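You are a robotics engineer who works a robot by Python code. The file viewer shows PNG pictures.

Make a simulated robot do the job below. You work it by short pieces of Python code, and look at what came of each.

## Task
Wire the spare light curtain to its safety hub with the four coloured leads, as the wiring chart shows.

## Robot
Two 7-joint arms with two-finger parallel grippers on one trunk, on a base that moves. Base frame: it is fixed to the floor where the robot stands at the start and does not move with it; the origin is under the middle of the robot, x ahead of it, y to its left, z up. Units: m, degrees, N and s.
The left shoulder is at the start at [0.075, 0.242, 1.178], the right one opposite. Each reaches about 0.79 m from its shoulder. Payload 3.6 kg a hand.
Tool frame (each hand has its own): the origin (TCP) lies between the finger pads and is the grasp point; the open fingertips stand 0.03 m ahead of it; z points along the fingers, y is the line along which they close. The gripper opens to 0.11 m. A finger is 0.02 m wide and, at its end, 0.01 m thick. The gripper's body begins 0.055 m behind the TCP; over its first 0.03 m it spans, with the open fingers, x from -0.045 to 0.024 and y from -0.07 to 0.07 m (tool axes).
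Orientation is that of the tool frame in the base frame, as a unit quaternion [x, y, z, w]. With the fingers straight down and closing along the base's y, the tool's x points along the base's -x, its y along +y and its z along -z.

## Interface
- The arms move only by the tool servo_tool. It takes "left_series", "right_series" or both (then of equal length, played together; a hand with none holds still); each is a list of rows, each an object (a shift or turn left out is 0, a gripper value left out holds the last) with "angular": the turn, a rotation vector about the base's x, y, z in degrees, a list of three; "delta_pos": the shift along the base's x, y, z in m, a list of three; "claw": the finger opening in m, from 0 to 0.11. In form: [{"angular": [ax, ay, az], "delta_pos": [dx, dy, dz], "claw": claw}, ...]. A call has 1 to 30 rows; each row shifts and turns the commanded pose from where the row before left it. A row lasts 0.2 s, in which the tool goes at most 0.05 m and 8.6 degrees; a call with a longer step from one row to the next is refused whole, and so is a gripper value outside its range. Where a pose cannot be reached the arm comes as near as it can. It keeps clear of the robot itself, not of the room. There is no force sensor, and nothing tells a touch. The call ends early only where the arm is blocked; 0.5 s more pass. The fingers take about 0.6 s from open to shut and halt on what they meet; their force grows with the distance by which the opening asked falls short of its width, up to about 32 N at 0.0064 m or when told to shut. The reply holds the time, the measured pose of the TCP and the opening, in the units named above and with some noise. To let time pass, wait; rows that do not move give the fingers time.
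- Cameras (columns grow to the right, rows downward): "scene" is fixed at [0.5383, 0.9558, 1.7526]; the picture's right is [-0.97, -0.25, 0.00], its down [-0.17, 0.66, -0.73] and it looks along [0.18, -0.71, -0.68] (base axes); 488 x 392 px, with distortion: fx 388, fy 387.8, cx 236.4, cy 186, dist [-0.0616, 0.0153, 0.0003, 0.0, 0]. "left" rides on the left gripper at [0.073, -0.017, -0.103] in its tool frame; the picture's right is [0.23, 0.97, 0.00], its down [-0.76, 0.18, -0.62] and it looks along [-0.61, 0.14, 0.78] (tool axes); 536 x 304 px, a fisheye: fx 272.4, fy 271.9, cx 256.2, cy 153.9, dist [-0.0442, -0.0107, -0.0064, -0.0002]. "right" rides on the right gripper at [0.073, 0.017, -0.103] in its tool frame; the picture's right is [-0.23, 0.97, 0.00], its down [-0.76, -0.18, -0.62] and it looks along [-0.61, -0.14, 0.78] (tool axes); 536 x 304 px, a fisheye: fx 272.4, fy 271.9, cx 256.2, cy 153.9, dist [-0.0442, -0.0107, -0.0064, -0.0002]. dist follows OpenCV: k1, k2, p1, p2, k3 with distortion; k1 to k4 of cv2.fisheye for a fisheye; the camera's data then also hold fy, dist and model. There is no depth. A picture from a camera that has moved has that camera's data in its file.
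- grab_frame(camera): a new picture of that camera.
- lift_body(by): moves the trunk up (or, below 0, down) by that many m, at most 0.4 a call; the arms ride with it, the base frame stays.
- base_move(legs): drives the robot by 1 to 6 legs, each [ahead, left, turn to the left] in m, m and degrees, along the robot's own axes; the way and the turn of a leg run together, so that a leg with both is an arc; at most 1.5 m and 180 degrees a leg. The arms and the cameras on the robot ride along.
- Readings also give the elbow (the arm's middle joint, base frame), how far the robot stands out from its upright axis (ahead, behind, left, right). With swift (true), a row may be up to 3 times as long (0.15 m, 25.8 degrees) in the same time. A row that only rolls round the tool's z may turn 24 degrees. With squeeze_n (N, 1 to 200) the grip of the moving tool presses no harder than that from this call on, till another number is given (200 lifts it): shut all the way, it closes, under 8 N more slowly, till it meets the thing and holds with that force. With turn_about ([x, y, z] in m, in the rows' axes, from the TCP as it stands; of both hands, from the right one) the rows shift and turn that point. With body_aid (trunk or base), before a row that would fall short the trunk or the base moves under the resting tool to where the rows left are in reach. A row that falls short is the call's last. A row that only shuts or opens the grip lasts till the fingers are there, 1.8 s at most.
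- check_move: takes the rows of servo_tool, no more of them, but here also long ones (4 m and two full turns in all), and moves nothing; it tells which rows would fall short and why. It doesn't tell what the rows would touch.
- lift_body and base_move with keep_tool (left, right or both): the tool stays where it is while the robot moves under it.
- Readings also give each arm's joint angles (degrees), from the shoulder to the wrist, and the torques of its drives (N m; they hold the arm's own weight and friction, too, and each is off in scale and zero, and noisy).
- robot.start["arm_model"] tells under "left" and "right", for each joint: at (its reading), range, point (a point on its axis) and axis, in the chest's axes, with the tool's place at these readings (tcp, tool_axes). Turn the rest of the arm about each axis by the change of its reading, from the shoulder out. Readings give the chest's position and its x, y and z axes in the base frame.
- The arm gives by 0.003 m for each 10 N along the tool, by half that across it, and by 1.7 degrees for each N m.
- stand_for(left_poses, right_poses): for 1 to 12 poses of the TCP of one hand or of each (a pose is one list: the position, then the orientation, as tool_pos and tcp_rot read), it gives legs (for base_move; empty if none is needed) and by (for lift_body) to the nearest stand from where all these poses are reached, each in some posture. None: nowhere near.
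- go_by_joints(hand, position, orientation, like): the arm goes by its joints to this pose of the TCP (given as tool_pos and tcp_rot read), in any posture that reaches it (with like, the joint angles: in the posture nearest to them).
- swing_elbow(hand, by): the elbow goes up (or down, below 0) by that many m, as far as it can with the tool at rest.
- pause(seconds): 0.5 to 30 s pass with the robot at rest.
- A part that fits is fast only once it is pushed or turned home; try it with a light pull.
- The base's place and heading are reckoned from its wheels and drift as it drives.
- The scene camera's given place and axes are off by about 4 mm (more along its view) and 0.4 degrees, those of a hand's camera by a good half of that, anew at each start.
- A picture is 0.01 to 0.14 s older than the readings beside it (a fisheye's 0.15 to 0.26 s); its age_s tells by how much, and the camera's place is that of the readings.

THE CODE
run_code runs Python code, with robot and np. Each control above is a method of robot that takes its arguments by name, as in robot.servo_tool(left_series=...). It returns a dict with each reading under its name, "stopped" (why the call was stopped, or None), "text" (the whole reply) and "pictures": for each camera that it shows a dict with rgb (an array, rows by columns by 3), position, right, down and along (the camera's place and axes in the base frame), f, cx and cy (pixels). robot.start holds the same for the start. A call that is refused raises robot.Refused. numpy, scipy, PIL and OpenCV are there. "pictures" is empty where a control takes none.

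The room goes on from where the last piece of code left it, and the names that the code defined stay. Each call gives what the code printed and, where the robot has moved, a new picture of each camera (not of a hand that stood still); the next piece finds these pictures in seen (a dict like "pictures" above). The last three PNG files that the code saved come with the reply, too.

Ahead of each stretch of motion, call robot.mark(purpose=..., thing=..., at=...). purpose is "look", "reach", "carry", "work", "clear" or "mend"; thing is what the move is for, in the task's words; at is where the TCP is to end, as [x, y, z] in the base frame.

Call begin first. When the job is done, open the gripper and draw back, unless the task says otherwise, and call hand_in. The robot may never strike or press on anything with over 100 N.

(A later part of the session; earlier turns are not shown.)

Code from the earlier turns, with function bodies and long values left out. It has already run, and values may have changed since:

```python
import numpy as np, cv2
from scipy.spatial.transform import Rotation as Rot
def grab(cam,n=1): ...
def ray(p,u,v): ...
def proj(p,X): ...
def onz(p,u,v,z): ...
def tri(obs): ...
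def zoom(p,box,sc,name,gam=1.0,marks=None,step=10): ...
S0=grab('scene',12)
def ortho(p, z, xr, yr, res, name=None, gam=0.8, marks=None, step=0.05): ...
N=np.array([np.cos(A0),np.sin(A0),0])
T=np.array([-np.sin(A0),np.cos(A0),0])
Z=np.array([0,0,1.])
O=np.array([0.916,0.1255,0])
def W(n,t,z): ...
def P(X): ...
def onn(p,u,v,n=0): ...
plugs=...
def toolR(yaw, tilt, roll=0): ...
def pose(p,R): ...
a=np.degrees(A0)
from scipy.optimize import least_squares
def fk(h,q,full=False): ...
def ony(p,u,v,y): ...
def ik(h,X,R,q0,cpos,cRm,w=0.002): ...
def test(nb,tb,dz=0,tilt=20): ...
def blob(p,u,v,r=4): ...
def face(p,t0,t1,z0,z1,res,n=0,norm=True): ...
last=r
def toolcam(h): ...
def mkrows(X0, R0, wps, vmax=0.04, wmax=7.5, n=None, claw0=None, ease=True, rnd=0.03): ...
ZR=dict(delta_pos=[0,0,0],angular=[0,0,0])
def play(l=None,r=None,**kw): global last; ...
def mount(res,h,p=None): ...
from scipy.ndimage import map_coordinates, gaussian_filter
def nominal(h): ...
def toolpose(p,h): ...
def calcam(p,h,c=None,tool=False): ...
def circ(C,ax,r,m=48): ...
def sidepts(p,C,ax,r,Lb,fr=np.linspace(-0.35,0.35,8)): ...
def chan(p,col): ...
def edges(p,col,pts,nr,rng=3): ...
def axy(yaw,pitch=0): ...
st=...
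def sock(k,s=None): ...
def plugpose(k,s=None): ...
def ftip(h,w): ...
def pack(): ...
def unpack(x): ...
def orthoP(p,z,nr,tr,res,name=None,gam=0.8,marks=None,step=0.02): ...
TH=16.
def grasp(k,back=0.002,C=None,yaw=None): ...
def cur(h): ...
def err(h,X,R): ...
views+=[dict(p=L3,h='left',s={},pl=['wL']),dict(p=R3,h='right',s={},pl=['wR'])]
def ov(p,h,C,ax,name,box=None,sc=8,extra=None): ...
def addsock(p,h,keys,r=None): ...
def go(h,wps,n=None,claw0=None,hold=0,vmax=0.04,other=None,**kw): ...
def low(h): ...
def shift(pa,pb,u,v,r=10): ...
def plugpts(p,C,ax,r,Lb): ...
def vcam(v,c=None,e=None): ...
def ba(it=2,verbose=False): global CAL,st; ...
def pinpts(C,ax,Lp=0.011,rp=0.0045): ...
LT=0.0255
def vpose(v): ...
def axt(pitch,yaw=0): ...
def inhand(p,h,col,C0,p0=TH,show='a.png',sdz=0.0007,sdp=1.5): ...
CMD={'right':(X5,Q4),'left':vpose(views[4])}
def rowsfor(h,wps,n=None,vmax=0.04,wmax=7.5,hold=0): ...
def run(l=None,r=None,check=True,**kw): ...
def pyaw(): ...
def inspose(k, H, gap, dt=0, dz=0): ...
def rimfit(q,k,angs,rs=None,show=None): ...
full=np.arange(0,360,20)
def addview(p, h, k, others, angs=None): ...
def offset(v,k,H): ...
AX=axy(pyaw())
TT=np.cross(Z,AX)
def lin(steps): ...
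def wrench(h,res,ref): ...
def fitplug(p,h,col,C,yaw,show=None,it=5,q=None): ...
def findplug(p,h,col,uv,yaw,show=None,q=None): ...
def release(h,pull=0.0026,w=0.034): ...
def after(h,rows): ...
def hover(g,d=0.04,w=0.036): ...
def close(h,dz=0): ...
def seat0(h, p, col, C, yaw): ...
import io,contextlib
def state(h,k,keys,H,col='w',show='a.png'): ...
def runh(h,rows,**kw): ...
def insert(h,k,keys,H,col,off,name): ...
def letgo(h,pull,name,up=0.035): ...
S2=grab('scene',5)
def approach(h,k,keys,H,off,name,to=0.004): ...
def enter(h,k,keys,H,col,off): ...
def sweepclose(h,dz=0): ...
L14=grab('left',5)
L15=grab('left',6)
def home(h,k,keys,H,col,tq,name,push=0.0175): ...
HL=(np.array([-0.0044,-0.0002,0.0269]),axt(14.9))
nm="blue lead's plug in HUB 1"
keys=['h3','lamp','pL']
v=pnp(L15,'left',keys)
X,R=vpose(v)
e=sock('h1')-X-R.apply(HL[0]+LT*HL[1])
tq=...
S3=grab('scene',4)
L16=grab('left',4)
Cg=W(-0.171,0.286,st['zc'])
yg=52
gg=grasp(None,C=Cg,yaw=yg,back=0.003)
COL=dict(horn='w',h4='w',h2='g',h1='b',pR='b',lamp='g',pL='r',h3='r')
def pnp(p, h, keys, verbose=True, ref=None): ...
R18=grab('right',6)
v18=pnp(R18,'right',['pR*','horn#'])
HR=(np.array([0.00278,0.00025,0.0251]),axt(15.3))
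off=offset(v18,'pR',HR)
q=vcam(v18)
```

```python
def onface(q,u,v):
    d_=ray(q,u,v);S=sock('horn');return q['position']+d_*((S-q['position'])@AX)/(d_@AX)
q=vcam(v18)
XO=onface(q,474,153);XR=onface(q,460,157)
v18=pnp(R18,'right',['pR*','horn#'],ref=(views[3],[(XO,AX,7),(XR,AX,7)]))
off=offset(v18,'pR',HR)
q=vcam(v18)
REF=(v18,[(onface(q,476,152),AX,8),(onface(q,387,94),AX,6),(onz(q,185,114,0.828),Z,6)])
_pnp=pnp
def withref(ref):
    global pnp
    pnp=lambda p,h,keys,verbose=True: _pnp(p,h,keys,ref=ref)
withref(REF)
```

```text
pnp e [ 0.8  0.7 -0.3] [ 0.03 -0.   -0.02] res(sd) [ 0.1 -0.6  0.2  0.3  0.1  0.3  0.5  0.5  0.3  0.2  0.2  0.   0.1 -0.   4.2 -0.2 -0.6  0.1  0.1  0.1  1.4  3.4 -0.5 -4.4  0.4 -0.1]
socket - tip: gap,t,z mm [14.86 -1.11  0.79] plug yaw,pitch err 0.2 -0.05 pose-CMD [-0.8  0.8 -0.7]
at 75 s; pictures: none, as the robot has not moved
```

```python
nm="blue lead's plug in RECEIVER";keys=[]
off=approach('right','pR',keys,HR,off,nm)
tq=None
if np.abs(off[1:]).max()<0.0015: tq=enter('right','pR',keys,HR,'b',off)
if tq: lag=home('right','pR',keys,HR,'b',tq,nm,push=0.017)
```

```text
t 76.1 stopped None
right P [-0.0384 -0.3301  0.8958] w 0.0147 q [101.0, 46.6, -111.5, 81.8, -114.0, 68.2, -160.2] tq [16.48, -0.66, 6.3, -0.98, -0.17, -0.16, -0.05]
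right err mm [-0.8  1.1  0.3] deg [0.33 0.16 0.23]
pnp e [-2.6 -0.5 -0.3] [ 0.01  0.01 -0.02] res(sd) [-1.1  0.2  1.4 -0.1 -0.7 -0.4]
socket - tip [ 6.38  1.04 -0.66] pose-CMD [-3.1 -0.2  0. ]
t 77.2 stopped None
right P [-0.0272 -0.3291  0.8969] w 0.0147 q [100.4, 44.3, -111.0, 77.6, -112.3, 68.6, -162.6] tq [18.56, -1.43, 7.44, -1.37, -0.52, -1.25, -0.12]
right err mm [-4.2 -0.2 -0.1] deg [0.41 0.65 0.14]
force by hand (n,t,z) N [ 5.6  1.3 -0.3] res [ 0.55  0.36 -0.25  0.2   0.03 -0.07 -0.07]
pnp e [-1.2  0.6  0.7] [ 0.06 -0.   -0.06] res(sd) [-0.4  0.6  0.6  0.6 -0.5 -1.8]
in hand [ 2.7   0.3  25.25 15.3   0.08] res [ 0.1 -0.1  0.1 -0.  -0.2  0.1  0.1  0.1 -0.1 -0.  -0.4 -0.1  0.3  0.1]
>>> socket - tip mm [-3.52 -0.22 -0.16]
pose-CMD mm [-5.51 -0.01  0.56] [0.47 0.64 0.09]
t 78.4 stopped None
right P [-0.0207 -0.3306  0.8946] w 0.0148 q [99.7, 41.9, -110.6, 72.7, -109.9, 69.8, -166.3] tq [24.29, -3.25, 10.87, -6.14, -2.59, -5.0, -0.1]
right err mm [-13.7  -1.    0.6] deg [0.69 1.69 0.07]
force by hand (n,t,z) N [27.8  0.5 -2.6] res [ 0.8  -0.23 -0.38 -0.37  0.17 -0.04 -0.05]
pnp e [0.1 1.2 0.3] [ 0.07 -0.01 -0.09] res(sd) [-0.3  0.7  0.3  1.  -0.2 -2.9]
in hand [ 2.88  0.29 25.24 15.26  0.1 ] res [ 0.1 -0.1  0.   0.  -0.1  0.1  0.1  0.1 -0.2  0.1 -0.4 -0.1  0.3  0.1]
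>>> socket - tip mm [-11.43  -0.15   0.1 ]
pose-CMD mm [-13.94  -0.02   0.86] [ 0.77  1.69 -0.01]
t 79.3 stopped None
right P [-0.0219 -0.3296  0.8942] w 0.0147 q [100.2, 44.2, -110.8, 77.2, -112.9, 67.7, -162.1] tq [13.79, -0.76, 4.98, 1.76, 1.09, 1.16, -0.11]
right err mm [ 3.2  0.4 -0. ] deg [-0.04 -0.34  0.11]
force by hand (n,t,z) N [-8.9  2.3  0.1] res [-0.04  0.5   0.    0.23 -0.   -0.05 -0.06]
pnp e [-0.7 -0.3 -0.5] [ 0.04  0.01 -0.05] res(sd) [-1.7  1.3  1.3 -0.7 -0.4 -0.8]
in hand [ 3.41  0.28 25.11 14.55  0.09] res [-0.   0.1 -0.   0.2 -0.1  0.1  0.1  0.1 -0.2 -0.1 -0.6 -0.4  0.3 -0.1]
>>> socket - tip mm [-11.05  -0.07   0.08]
pose-CMD mm [ 2.64 -0.07 -0.5 ] [ 0.   -0.33  0.06]
depth under pull 0.011048356917263767
at 79 s; pictures: scene, right, a.png, b.png, c.png
```

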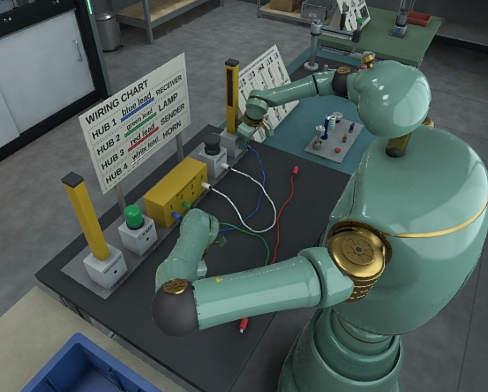

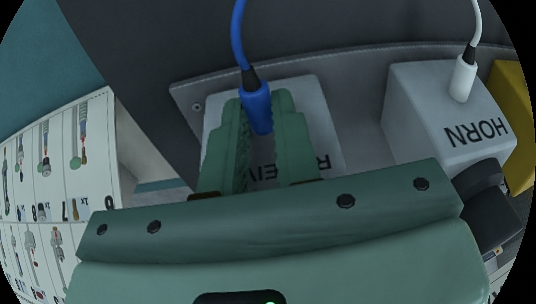

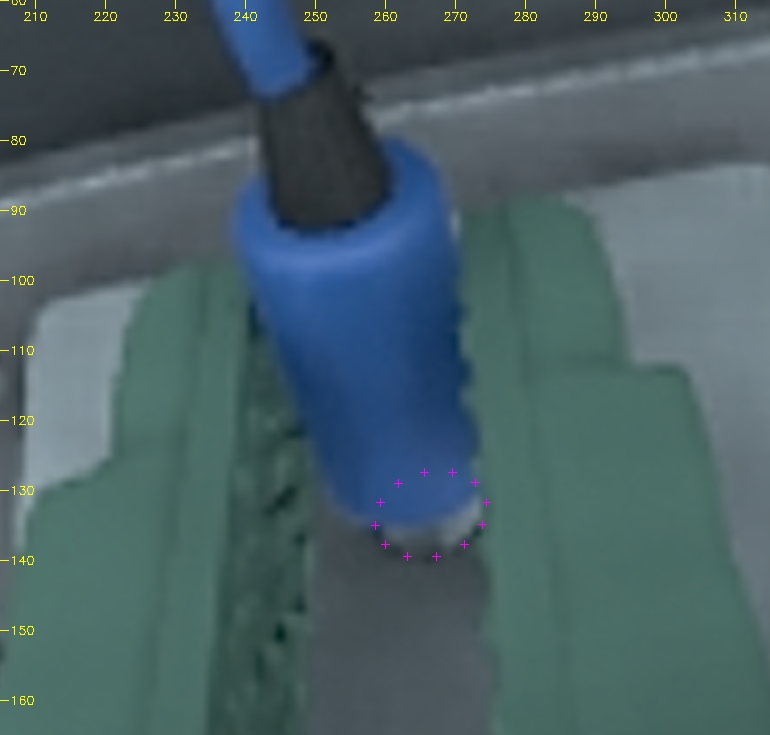

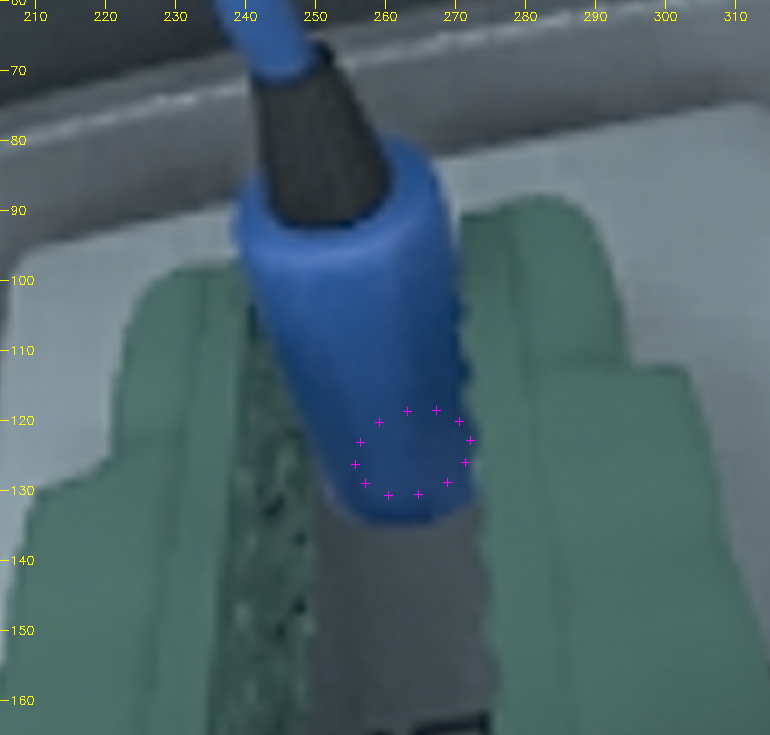

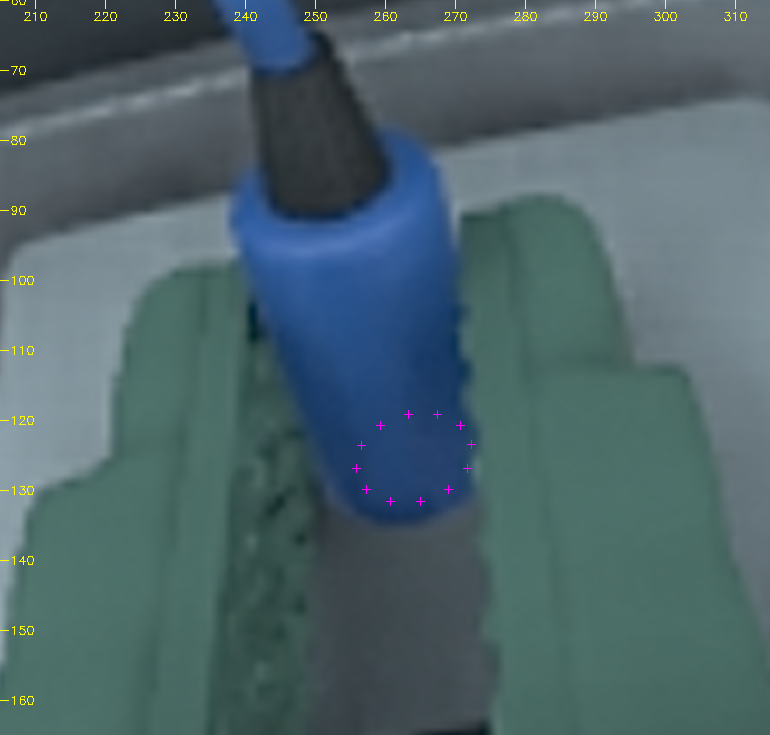

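```python
pnp=_pnp
letgo('right',0.0038,nm)
R19=grab('right',4);zoom(R19,(170,0,500,170),3.6,'b.png',0.7,step=20)
L17=grab('left',5)
v=pnp(L17,'left',['lamp']);q=vcam(v)
Cg,yg=fitplug(L17,'left','g',Cg,yg,'a.png',q=q)
dl=vpose(v)[0]-CMD['left'][0];print('pose-CMD',(P(dl+O))*1000)
S4=grab('scene',4);print('red R scene',P(onz(S4,294.7,170.3,0.838)));zoom(S4,(200,140,320,280),7,'c.png',0.8,np.array([[294.7,170.3]]))
```

```text
t 80.8 stopped None
right P [-0.0305 -0.3307  0.9265] w 0.0336 q [104.5, 46.3, -111.0, 81.2, -112.6, 72.2, -163.1] tq [16.33, -1.23, 6.34, -1.39, -0.05, -0.12, -0.14]
right err mm [-1.3 -0.7 -1.2] deg [0.34 0.31 0.05]
pnp e [-0.1 -0.7  0. ] [-0.    0.   -0.01] res(sd) [-0.1 -0.1]
plug g [-0.172   0.2837 52.7598] res [ 0.1  0.2  0.2  0.1  0.2  0.2  0.2  0.3  0.1  0.   0.2  0.2  0.4  0.3  0.3  0.2 -0.2 -0.2 -0.   0.  -0.2  0.1  0.1 -0.3]
pose-CMD [0.3209 1.465  2.1187]
red R scene [-0.2282 -0.3431  0.838 ]
at 81 s; pictures: scene, right, b.png, a.png, c.png
```

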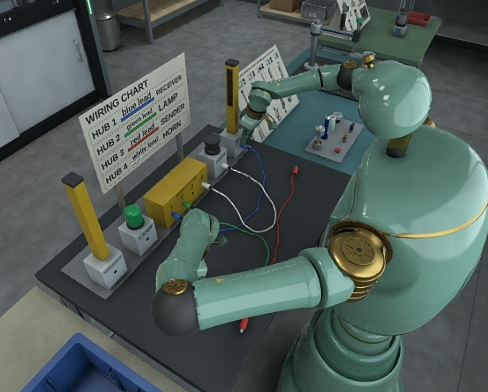

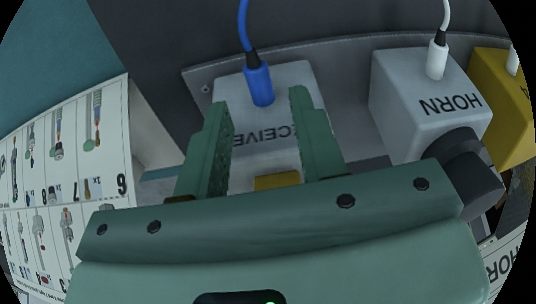

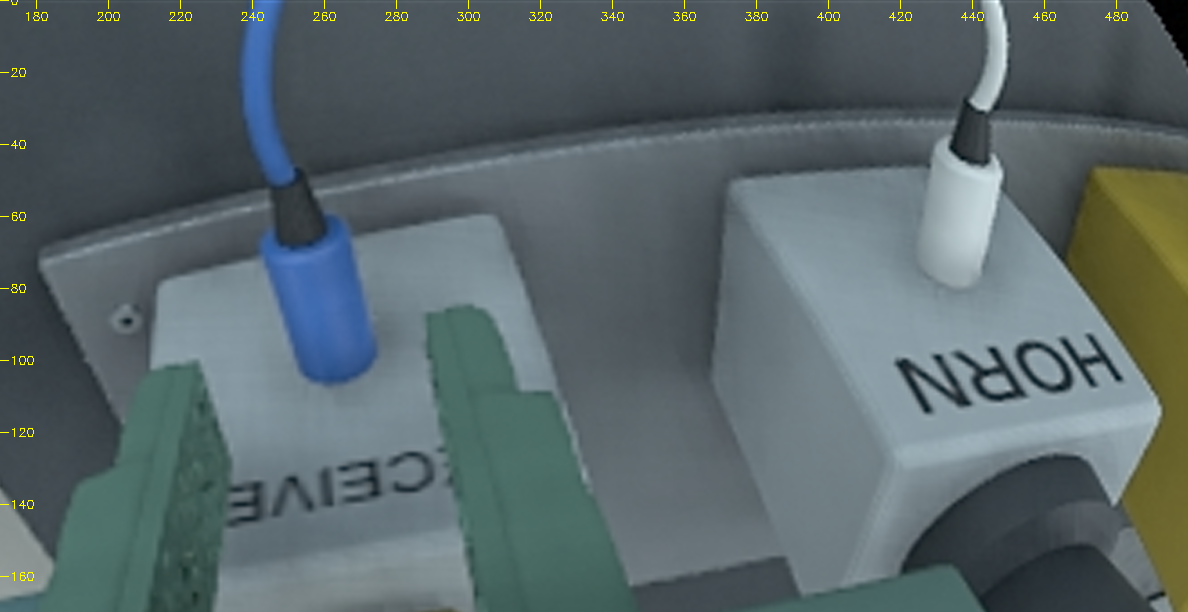

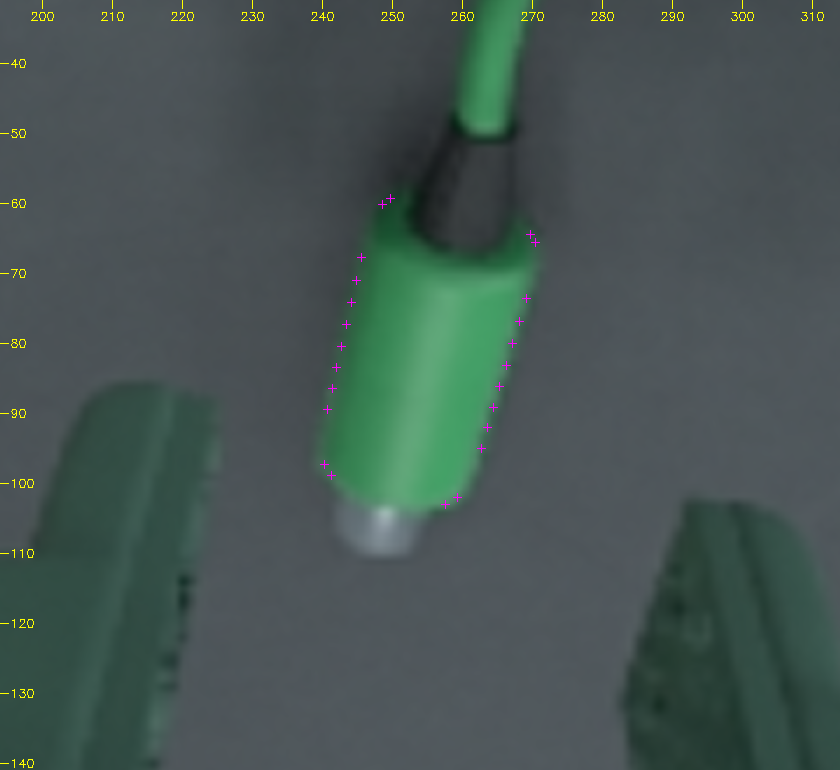

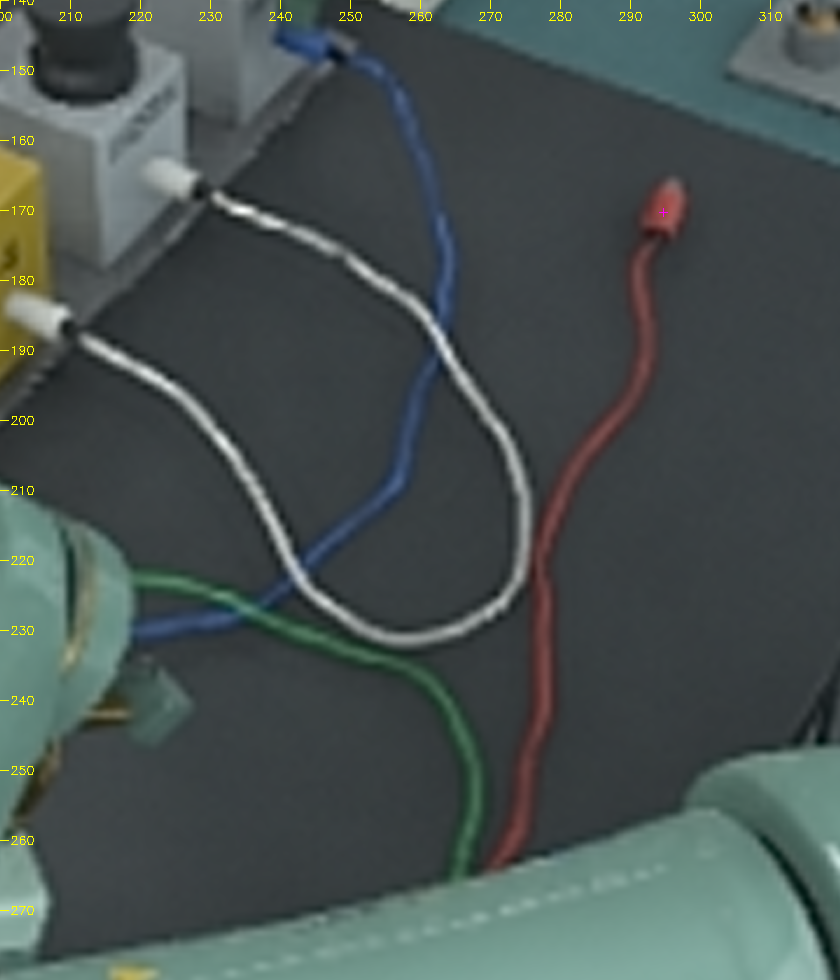

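```python
gg=grasp(None,C=Cg-0.001*T-0.0005*Z,yaw=yg,back=0.0025)
l=rowsfor('left',[(gg[0],gg[1],0.030)],n=6)
CrR,yrR=plugpose('rR')[0],-78.1
grR=grasp(None,C=CrR,yaw=yrR,back=0.0025)
X,R=CMD['right']
rr=rowsfor('right',[(X-0.06*N+0.005*Z,Rot.from_euler('z',-22,degrees=True)*R),hover(grR)],vmax=0.035)
l=[ZR]*(len(rr)-len(l))+l
robot.mark(purpose='reach',thing="green lead's free plug and red lead's right plug",at=[float(x) for x in gg[0]])
run(l,rr)
L18=grab('left',5);low('left')
s0=seat0('left',L18,'g',Cg,yg)
if abs(s0[0][1])<0.003 and 0.0245<s0[0][2]<0.0278 and -0.005<s0[0][0]<0:
    close('left',min(0,0.0265-s0[0][2])*-1 if False else 0)
    L19=grab('left',5)
    HL=inhand(L19,'left','g',s0[0],s0[1],show='a.png')
```

```text
t 84.1 stopped None
left P [-0.1769  0.2729  0.8522] w 0.0304 q [99.4, 50.2, -118.2, 113.8, -142.0, 87.0, -80.9] tq [12.99, -0.25, 6.04, 0.71, -0.25, 0.02, -0.07]
right P [-0.2321 -0.3244  0.8931] w 0.0358 q [102.1, 59.7, -114.3, 123.3, -141.9, 101.3, -66.7] tq [12.21, -0.7, 5.61, 0.21, -0.09, 0.04, -0.13]
left err mm [-0.8 -0.7 -0.8] deg [-0.04 -0.25 -0.37]
right err mm [ 0.6 -0.9  1.8] deg [0.1  0.02 0.07]
lowest finger corner above bench mm -0.050420983600758806
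plug g [-0.1744  0.2832 52.5846] res [ 0.3  0.2  0.2  0.3  0.3  0.3  0.3  0.4  0.3  0.1  0.2  0.1  0.3  0.5  0.5  0.4 -0.   0.   0.2  0.3  0.1  0.3  0.2 -0.2]
seat before closing [-2.5077  2.1152 25.631 ] [-0.9604  0.0033  0.2786]
t 84.7 stopped None
left P [-0.1764  0.273   0.8526] w 0.0144 q [99.5, 50.1, -118.1, 113.7, -141.8, 87.0, -81.0] tq [13.31, -0.39, 6.19, 0.41, -0.26, 0.03, -0.04]
left err mm [ 1.1 -0.2 -0.1] deg [ 0.03 -0.18 -0.42]
in hand [-2.97 -0.39 25.67 15.61 -0.06] res [-0.   0.1  0.   0.1  0.  -0.   0.1  0.1 -0.1 -0.1 -0.2  0.2  0.1 -0.5]
at 85 s; pictures: scene, right, left, a.png
```

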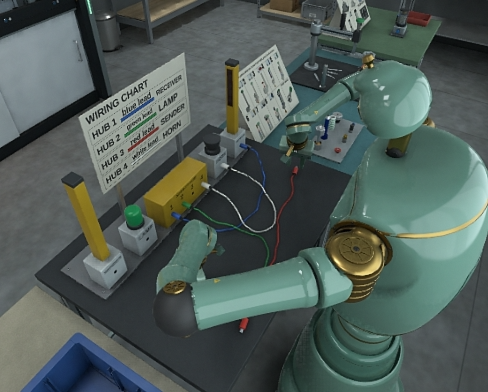

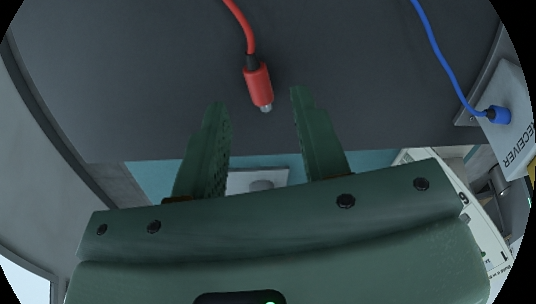

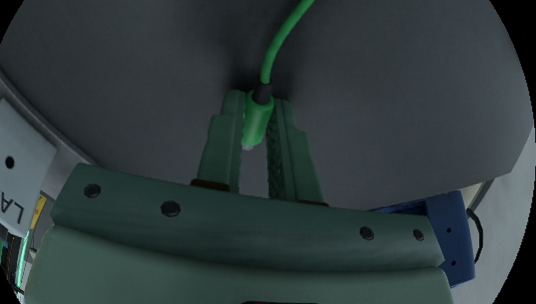

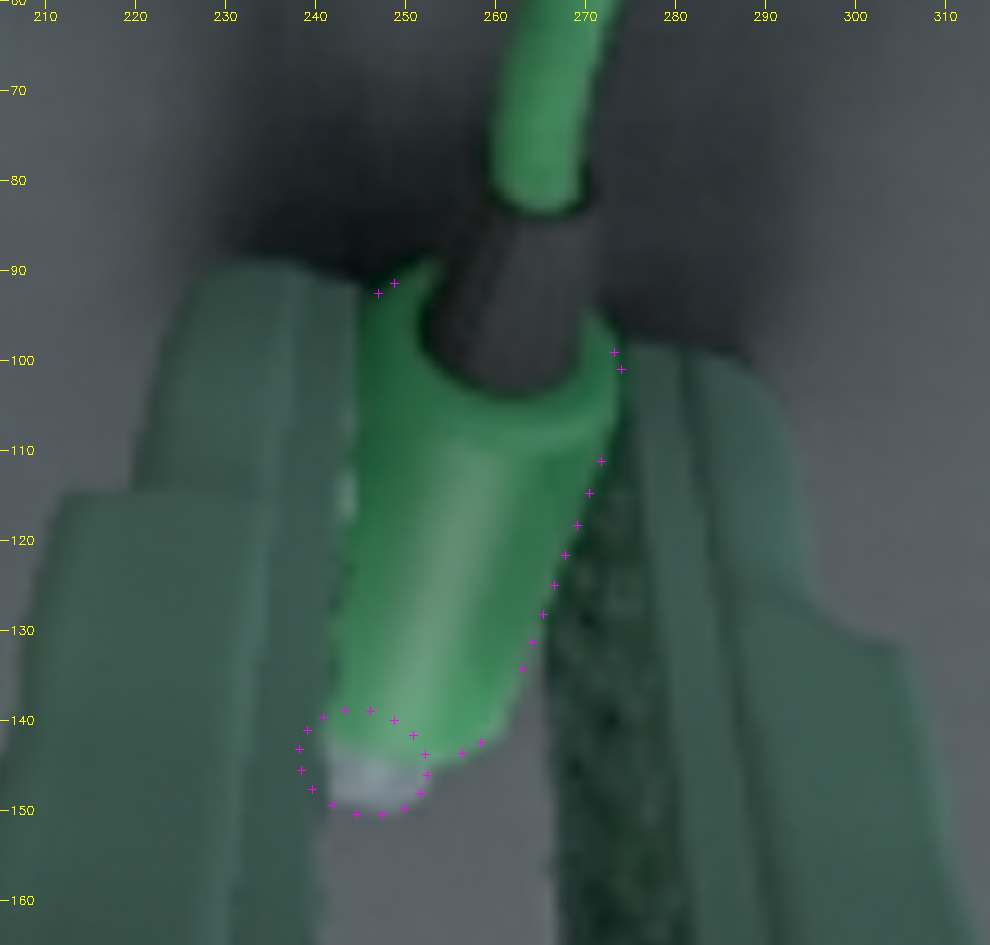

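```python
HL=inhand(L19,'left','g',np.array([-0.003,0,0.0261]),16,show=None)
HL=(np.array([HL[0][0],-0.00025,HL[0][2]]),HL[1])
pre=inspose('lamp',HL,0.014)
X,R=CMD['left']
l=rowsfor('left',[(X+0.028*Z+0.012*N-0.006*T,Rot.from_euler('z',-6,degrees=True)*R),(W(-0.095,0.218,0.90),toolR(a+12,TH)),(inspose('lamp',HL,0.026)[0],pre[1]),pre],vmax=0.028)
robot.mark(purpose='carry',thing="green lead's plug to LAMP",at=[float(x) for x in pre[0]])
run(l,None)
L20=grab('left',6)
HL2=inhand(L20,'left','g',HL[0],np.degrees(np.arcsin(HL[1][2])),show='a.png')
```

```text
in hand [-3.2  -0.31 26.09 15.33 -0.08] res [-0.1  0.1  0.   0.1  0.  -0.   0.1  0.1 -0.2 -0.1 -0.2  0.1  0.  -0.5]
t 87.1 stopped None
left P [-0.0467  0.2045  0.894 ] w 0.0144 q [102.6, 35.9, -113.9, 87.4, -118.4, 69.1, -143.4] tq [16.68, 0.19, 6.73, -0.6, -0.29, -0.24, -0.03]
left err mm [ 0.7 -0.1 -0.6] deg [-0.08  0.04 -0.27]
in hand [-3.07 -0.38 26.26 15.1  -0.05] res [-0.   0.  -0.   0.2  0.1  0.   0.1 -0.  -0.  -0.1  0.2  0.3 -0.2 -0.6]
at 87 s; pictures: scene, left, a.png
```

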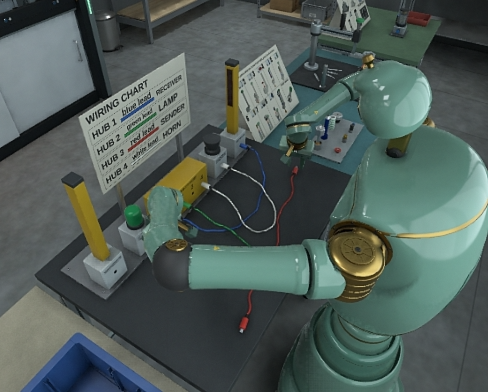

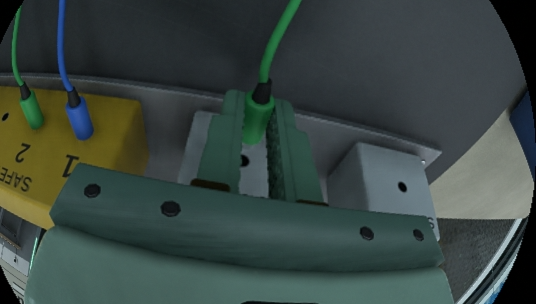

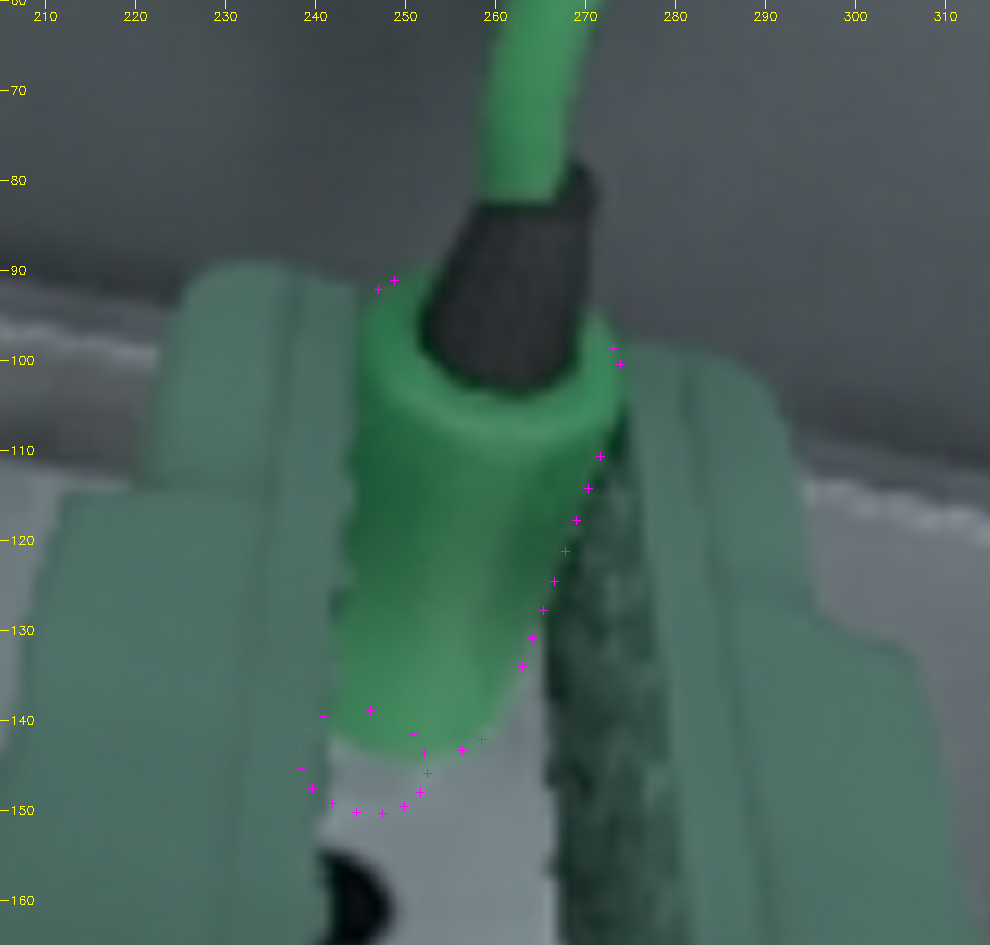

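```python
v20=_pnp(L20,'left',['pL','lamp*','h1#','h2#'])
off=offset(v20,'lamp',HL)
q=vcam(v20)
print('lamp check');rimfit(q,'lamp',np.arange(-70,71,10),0.0048)
zoom(L20,(0,70,450,220),3,'a.png',0.7,proj(q,np.vstack([circ(sock(k),AX,0.0049,12) for k in('lamp','pL')]+[plugpts(q,sock(k)-0.0143*AX,AX,0.0079,0.0279)[0] for k in('h1','h2')])),step=20)
```

```text
pnp e [-3.5  0.7  1.2] [-0.01  0.01 -0.  ] res(sd) [-0.2  1.   0.6 -2.1 -0.6 -0.4 -0.  -0.1  0.1  0.4  0.3  0.6  0.9  0.7  0.5  0.3  0.2  0.1 -0.  -0.2  0.3  0.7 -1.  -1.2  0.9  0.9  1.3  1.3  1.7
  1.6  2.   2.4  1.5  1.5  1.3  1.1  1.1  0.9  0.9  0.9  1.   1.6 -3.1 -3.1]
socket - tip: gap,t,z mm [16.96  0.61 -0.5 ] plug yaw,pitch err -0.34 -0.02 pose-CMD [-2.9 -0.4  0.6]
lamp check
lamp rim dt,dz,r mm [-0.02  0.21  4.79] uv [241.65 160.25] rms 0.11
at 87 s; pictures: a.png
```

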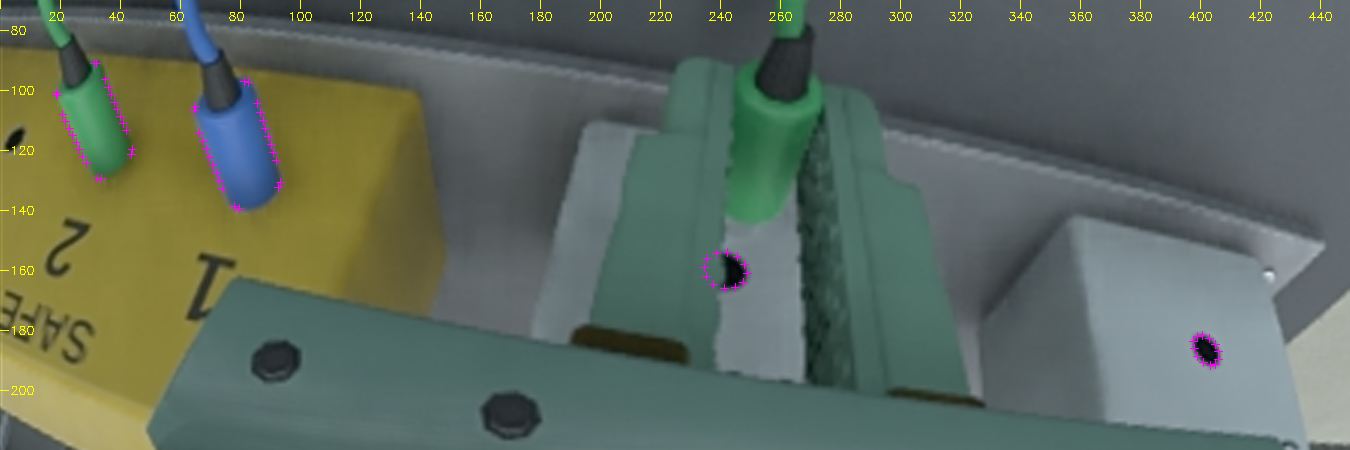

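```python
REF=(v20,[(onface(q,23,153),AX,8),(onz(q,436,152,0.828),Z,6),(onface(q,138,103),AX,6)])
withref(REF)
nm="green lead's plug in LAMP";keys=['pL','h1#']
off=approach('left','lamp',keys,HL,off,nm)
tq=None
if np.abs(off[1:]).max()<0.0015: tq=enter('left','lamp',keys,HL,'g',off)
if tq: lag=home('left','lamp',keys,HL,'g',tq,nm,push=0.017)
```

```text
t 88.2 stopped None
left P [-0.0331  0.2057  0.8944] w 0.0144 q [102.1, 34.5, -113.5, 83.7, -116.8, 68.9, -146.0] tq [17.27, 0.26, 6.69, -1.11, -0.13, -0.08, -0.11]
left err mm [-1.3 -0.5 -0. ] deg [-0.11  0.01 -0.25]
pnp e [ 0.5 -0.2  0.4] [-0.01  0.02  0.03] res(sd) [-0.4  0.1  0.5  0.3  0.7 -0.6  0.5 -0.6 -0.7 -0.5 -0.4 -0.3  0.2  0.3  0.6  0.5  0.8  0.5  0.4  0.3  0.2  0.2 -0.  -0.2  0.2  0.7 -0.4 -1.2]
socket - tip [1.8  0.15 0.08] pose-CMD [-0.8 -0.6  0.4]
t 89.3 stopped None
left P [-0.0275  0.2053  0.8946] w 0.0145 q [101.7, 33.4, -113.1, 81.1, -115.4, 69.1, -148.0] tq [17.97, 0.43, 6.64, -2.0, -0.83, -0.75, -0.03]
left err mm [-0.9  0.1  0.2] deg [-0.14  0.31 -0.34]
force by hand (n,t,z) N [ 5.   0.1 -2.2] res [ 0.36  0.01 -0.17  0.32 -0.08 -0.02  0.08]
pnp e [-2.4  0.1  1.1] [-0.02  0.02  0.04] res(sd) [-0.7  0.3 -0.1 -0.6  1.6 -2.1  3.2  0.1 -0.9 -0.9 -0.8 -0.3 -0.   0.1  0.2  0.2  0.9  0.8  0.6  0.5  0.4  0.2  0.   0.   0.5  0.8 -1.  -1.4]
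in hand [-3.1  -0.41 26.23 15.   -0.07] res [-0.2  0.2  0.1  0.1  0.   0.   0.   0.1 -0.1 -0.1  0.1  0.3 -0.2 -0.6]
>>> socket - tip mm [-3.35  0.14 -0.64]
pose-CMD mm [-3.24 -0.46  1.24] [-0.16  0.33 -0.3 ]
t 90.6 stopped None
left P [-0.0209  0.205   0.8948] w 0.0145 q [101.0, 31.3, -112.7, 76.3, -112.8, 70.1, -151.8] tq [23.1, -0.32, 9.47, -7.78, -3.57, -4.28, -0.07]
left err mm [-11.6   0.8   1. ] deg [ 0.4   1.47 -0.12]
force by hand (n,t,z) N [27.8 -0.8 -5.5] res [ 0.36 -0.83 -0.16 -0.21 -0.02  0.06  0.04]
pnp e [-0.7 -1.5  0.7] [-0.07  0.03  0.02] res(sd) [-0.5 -0.3 -1.   0.5  0.4 -0.5  2.  -0.6 -0.7 -0.5 -0.2 -0.1 -0.   0.1  0.4  0.5  0.7  0.5  0.4  0.3  0.2  0.1  0.1 -0.  -0.4  0.5 -0.9 -1.3]
in hand [-3.   -0.39 26.3  15.19 -0.03] res [-0.2  0.2  0.1  0.3  0.1 -0.1  0.   0.   0.1 -0.2  0.2  0.5 -0.3 -0.5]
>>> socket - tip mm [-11.09   0.46  -0.2 ]
pose-CMD mm [-11.87  -0.98   1.75] [ 0.33  1.5  -0.1 ]
t 91.7 stopped None
left P [-0.022   0.2055  0.8932] w 0.0145 q [101.5, 33.2, -113.0, 80.1, -115.4, 68.5, -148.4] tq [15.24, 0.72, 4.51, 0.14, 0.47, 0.79, -0.05]
left err mm [ 2.3 -0.3  0.2] deg [-0.29 -0.25 -0.42]
force by hand (n,t,z) N [-4.7  1.1 -2.5] res [ 0.74  0.01 -0.32  0.22 -0.01 -0.05  0.06]
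pnp e [ 0.  -0.3  0.5] [-0.03  0.05  0.06] res(sd) [-1.2  0.   0.4  0.4  2.4 -1.2  3.4 -1.3 -1.  -0.7 -0.6 -0.3 -0.1  0.2  0.3  0.6  1.1  1.   0.8  0.6  0.4  0.3  0.2  0.1  0.3  0.8 -1.4 -1.6]
in hand [-2.96 -0.36 26.2  14.64  0.  ] res [-0.   0.1  0.1  0.3  0.1  0.   0.  -0.  -0.1 -0.1  0.2  0.3 -0.3 -0.7]
>>> socket - tip mm [-11.06   0.25  -0.58]
pose-CMD mm [ 2.45 -0.62  0.68] [-0.32 -0.21 -0.35]
depth under pull 0.011061778854785835
at 92 s; pictures: scene, left, a.png, b.png, c.png
```

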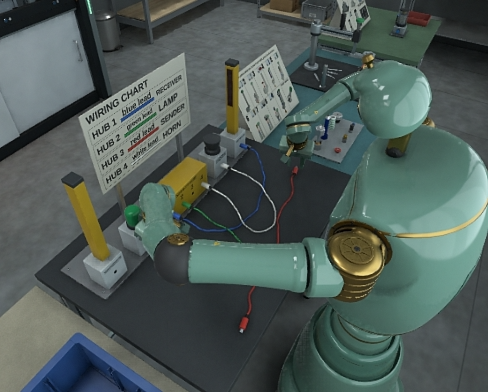

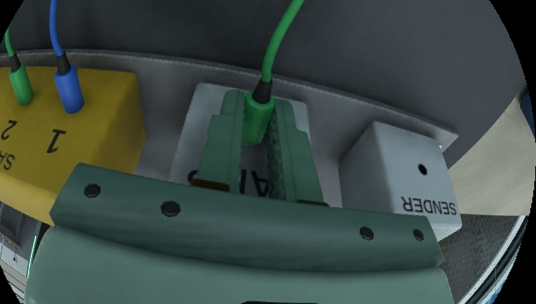

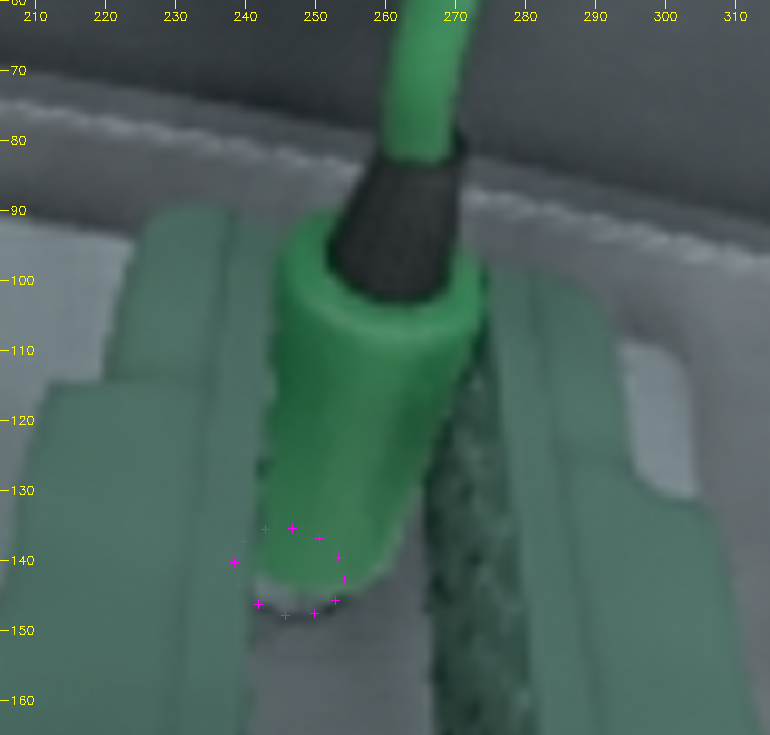

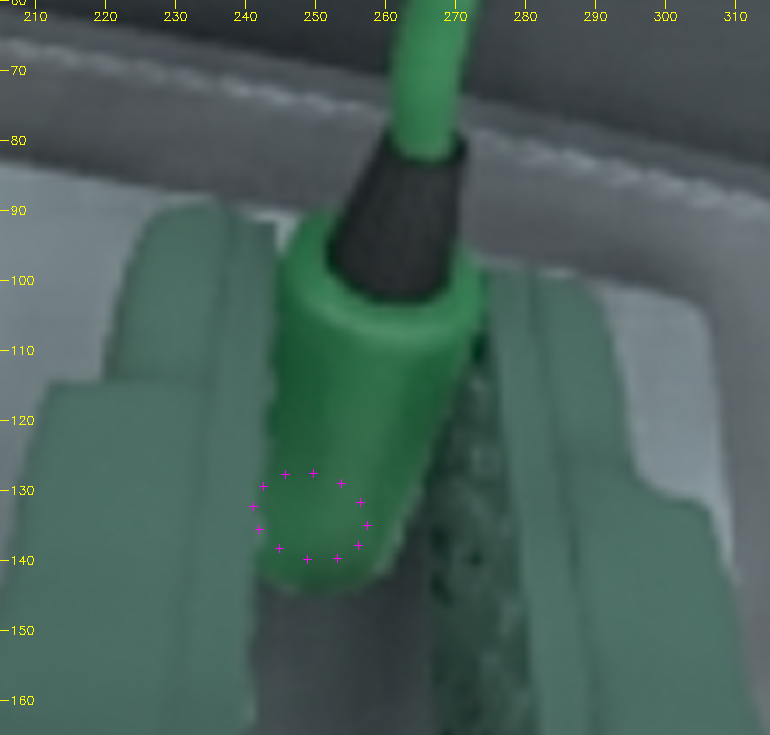

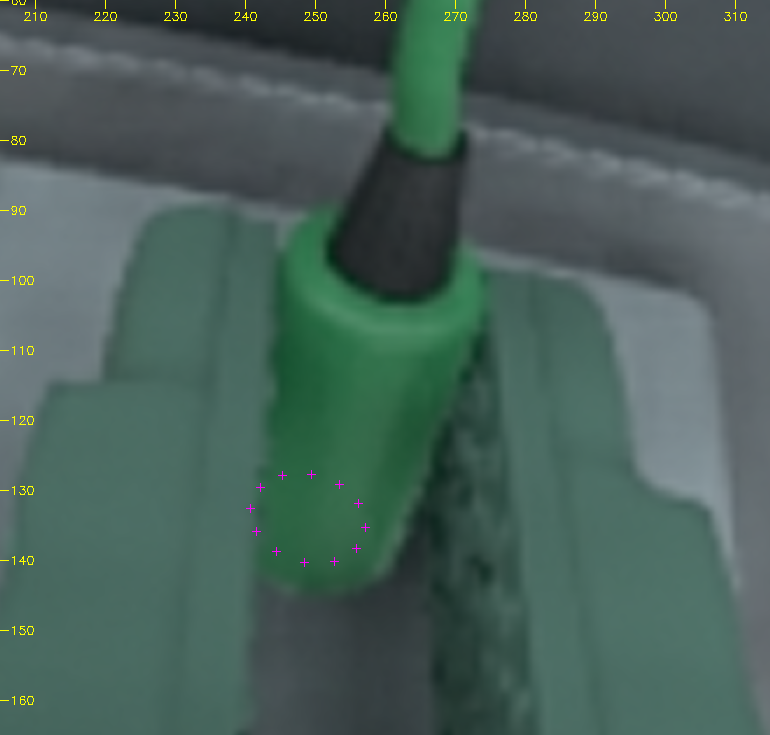

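```python
pnp=_pnp
letgo('left',0.003,nm)
L21=grab('left',5);zoom(L21,(0,0,450,200),3,'b.png',0.7,step=20)
S5=grab('scene',5)
# red left plug: scene picture, corrected by the offset found for the other left plugs
print(P(onz(S5,243.5,322.7,0.838)), P(onz(S5,245.3,317,0.838)),P(onz(S5,241,330.5,0.836)))
try: CrL,yrL=findplug(L17,'left','r',(494,22),100,'a.png')
except Exception as e: print(e)
print('scene vs hand for bL,gL',[P(plugpose(k)[0])-P(onz(S0,*plugs[k],0.838)) for k in('bL','gL','rR')])
CrL=W(-0.360,0.271,st['zc']);yrL=104
grL=grasp(None,C=CrL,yaw=yrL,back=0.0025)
X,R=CMD['left']
l=rowsfor('left',[(W(-0.12,0.22,0.94),toolR(a+25,TH)),hover(grL)],vmax=0.035)
X2,R2_,c=after('left',l)
print(len(l),robot.check_move(left_series=l+mkrows(X2,R2_,[(grL[0],grL[1])],n=4))['text'])
```

```text
t 93.2 stopped None
left P [-0.0303  0.2056  0.9278] w 0.0334 q [105.9, 35.0, -113.0, 84.1, -114.5, 72.5, -148.9] tq [17.22, -0.24, 6.9, -1.34, -0.12, -0.08, -0.09]
left err mm [-0.1  0.7  0.4] deg [-0.06  0.15 -0.24]
[-0.3672  0.2662  0.838 ] [-0.3632  0.2502  0.838 ] [-0.3719  0.2866  0.836 ]
plug r [ -0.363    0.2771 127.9387] res [ 0.4  0.3  0.1 -0.1  0.1 -0.6 -0.2  0.7  2.3  1.8  1.3  0.6 -0.1 -1.1 -1.8 -2.8  1.5  1.9  0.2  0.1  0.3 -0.   2.8  2.4]
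scene vs hand for bL,gL [array([ 0.0099,  0.0055, -0.0099]), array([ 0.0093,  0.0065, -0.0099]), array([-0.    , -0.0006, -0.0099])]
16 every row is in reach
at 93 s; pictures: scene, left, b.png, a.png
```

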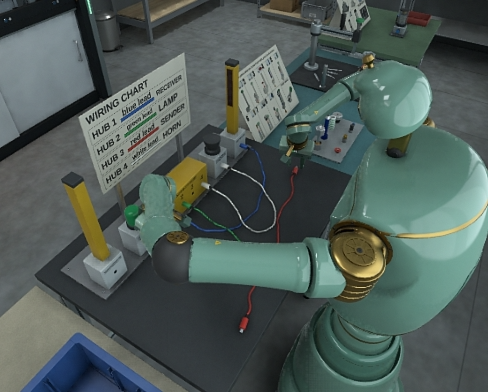

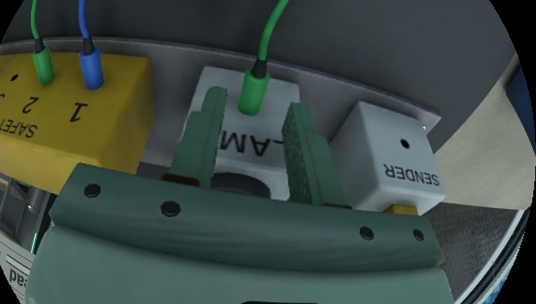

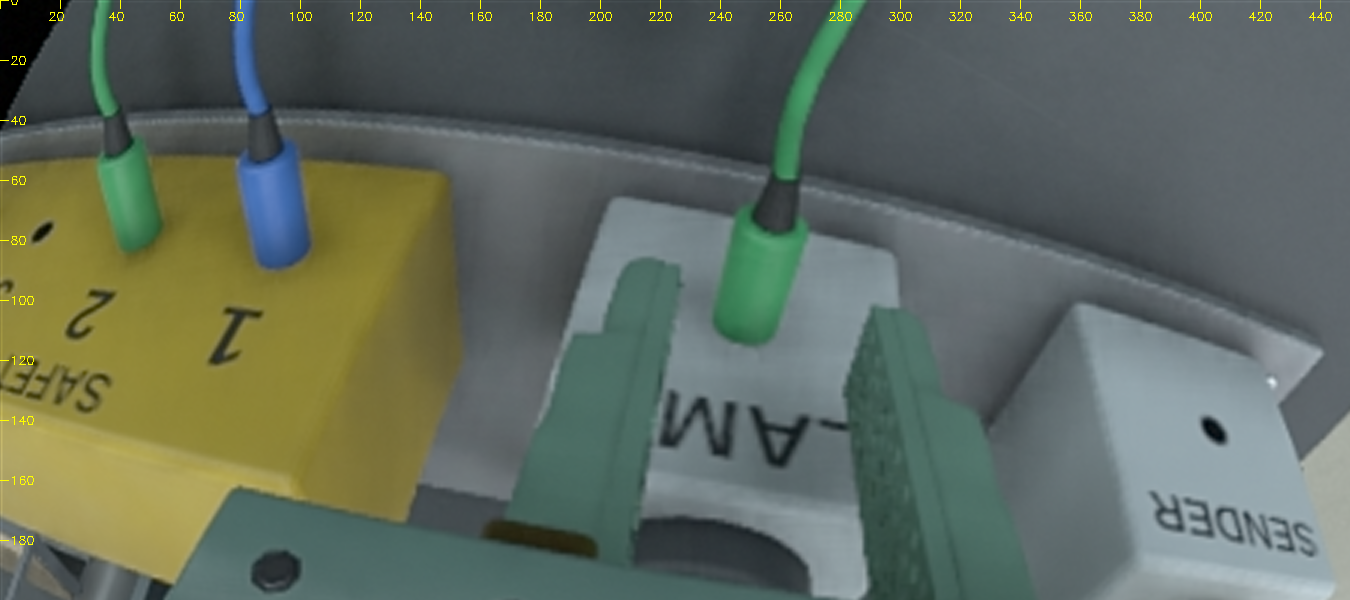

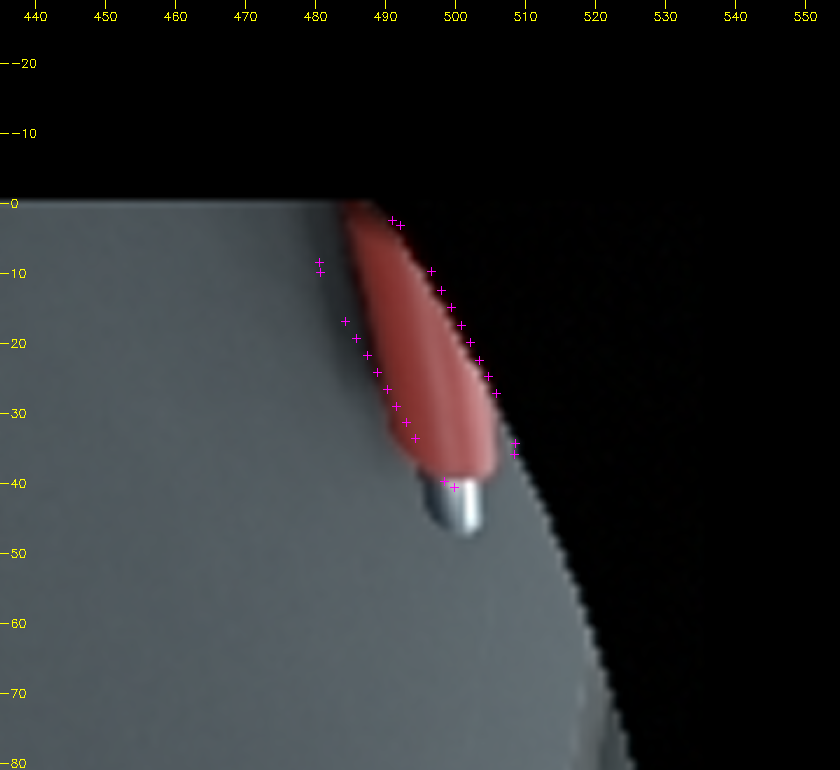

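```python
R20=grab('right',5)
v=_pnp(R20,'right',['pR#']);q=vcam(v)
CrR,yrR=fitplug(R20,'right','r',CrR,yrR,'a.png',q=q)
print('pose-CMD',(P(vpose(v)[0])-P(CMD['right'][0]))*1000)
grR=grasp(None,C=CrR+0.0005*T+0.0006*N,yaw=yrR,back=0.003)
CrL=W(-0.359,0.274,st['zc']);grL=grasp(None,C=CrL,yaw=103,back=0.0025)
l=rowsfor('left',[(W(-0.12,0.22,0.94),toolR(a+25,TH)),(hover(grL)[0]+0.012*Z+0.03*N,toolR(a+93,TH)),hover(grL)],vmax=0.035)
rr=rowsfor('right',[(grR[0],grR[1],0.030)],n=6)
rr=[ZR]*(len(l)-len(rr))+rr
robot.mark(purpose='reach',thing="red lead's plugs",at=[float(x) for x in grL[0]])
run(l,rr)
R21=grab('right',5);low('right');s0R=seat0('right',R21,'r',CrR,yrR)
L22=grab('left',5);CrL,yrL=fitplug(L22,'left','r',CrL,103,'b.png')
```

```text
pnp e [-0.6 -0.5  0.9] [-0.   -0.01 -0.01] res(sd) [ 0.5  0.6  0.7  0.5  0.8  0.9  1.   1.   0.7  0.7  0.7  0.7  0.6  0.6  0.5  0.6  0.5  0.8 -0.3 -0.4]
plug r [ -0.228   -0.3437 -77.572 ] res [-0.  -0.  -0.   0.1 -0.  -0.   0.   0.  -0.  -0.1 -0.   0.  -0.  -0.  -0.   0.  -0.2 -0.2 -0.1 -0.1 -0.1  0.1 -0.2 -0.3]
pose-CMD [ 0.9375 -0.2421  2.495 ]
t 97.1 stopped None
left P [-0.3542  0.2525  0.8905] w 0.0354 q [96.9, 55.9, -115.1, 143.7, -145.0, 111.2, -22.3] tq [10.11, -0.05, 4.6, 1.77, 0.02, 0.2, -0.11]
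right P [-0.2295 -0.3339  0.8522] w 0.0304 q [96.5, 59.4, -115.3, 119.6, -144.5, 95.2, -65.3] tq [12.3, 0.61, 5.45, 0.97, -0.16, 0.1, -0.09]
left err mm [ 1.3  0.3 -1.4] deg [ 0.03  0.04 -0.25]
right err mm [-0.5  0.3  0.2] deg [ 0.25 -0.06  0.24]
lowest finger corner above bench mm 1.3630582727482896
plug r [ -0.2282  -0.3429 -77.8746] res [ 0.1  0.1  0.   0.  -0.1  0.1  0.   0.1  0.1  0.1  0.2  0.1  0.1 -0.   0.   0.2 -0.1 -0.1  0.1 -0.1 -0.3 -0.   0.1  0. ]
seat before closing [-2.8663 -0.3275 26.6538] [-0.9624 -0.0094  0.2714]
plug r [ -0.3622   0.2731 101.9977] res [ 0.   0.1  0.1  0.   0.1  0.   0.2  0.   0.1  0.1  0.   0.1  0.1  0.1  0.1  0.   0.   0.1  0.   0.2 -0.1  0.1  0.2  0. ]
at 97 s; pictures: scene, right, left, a.png, b.png
```

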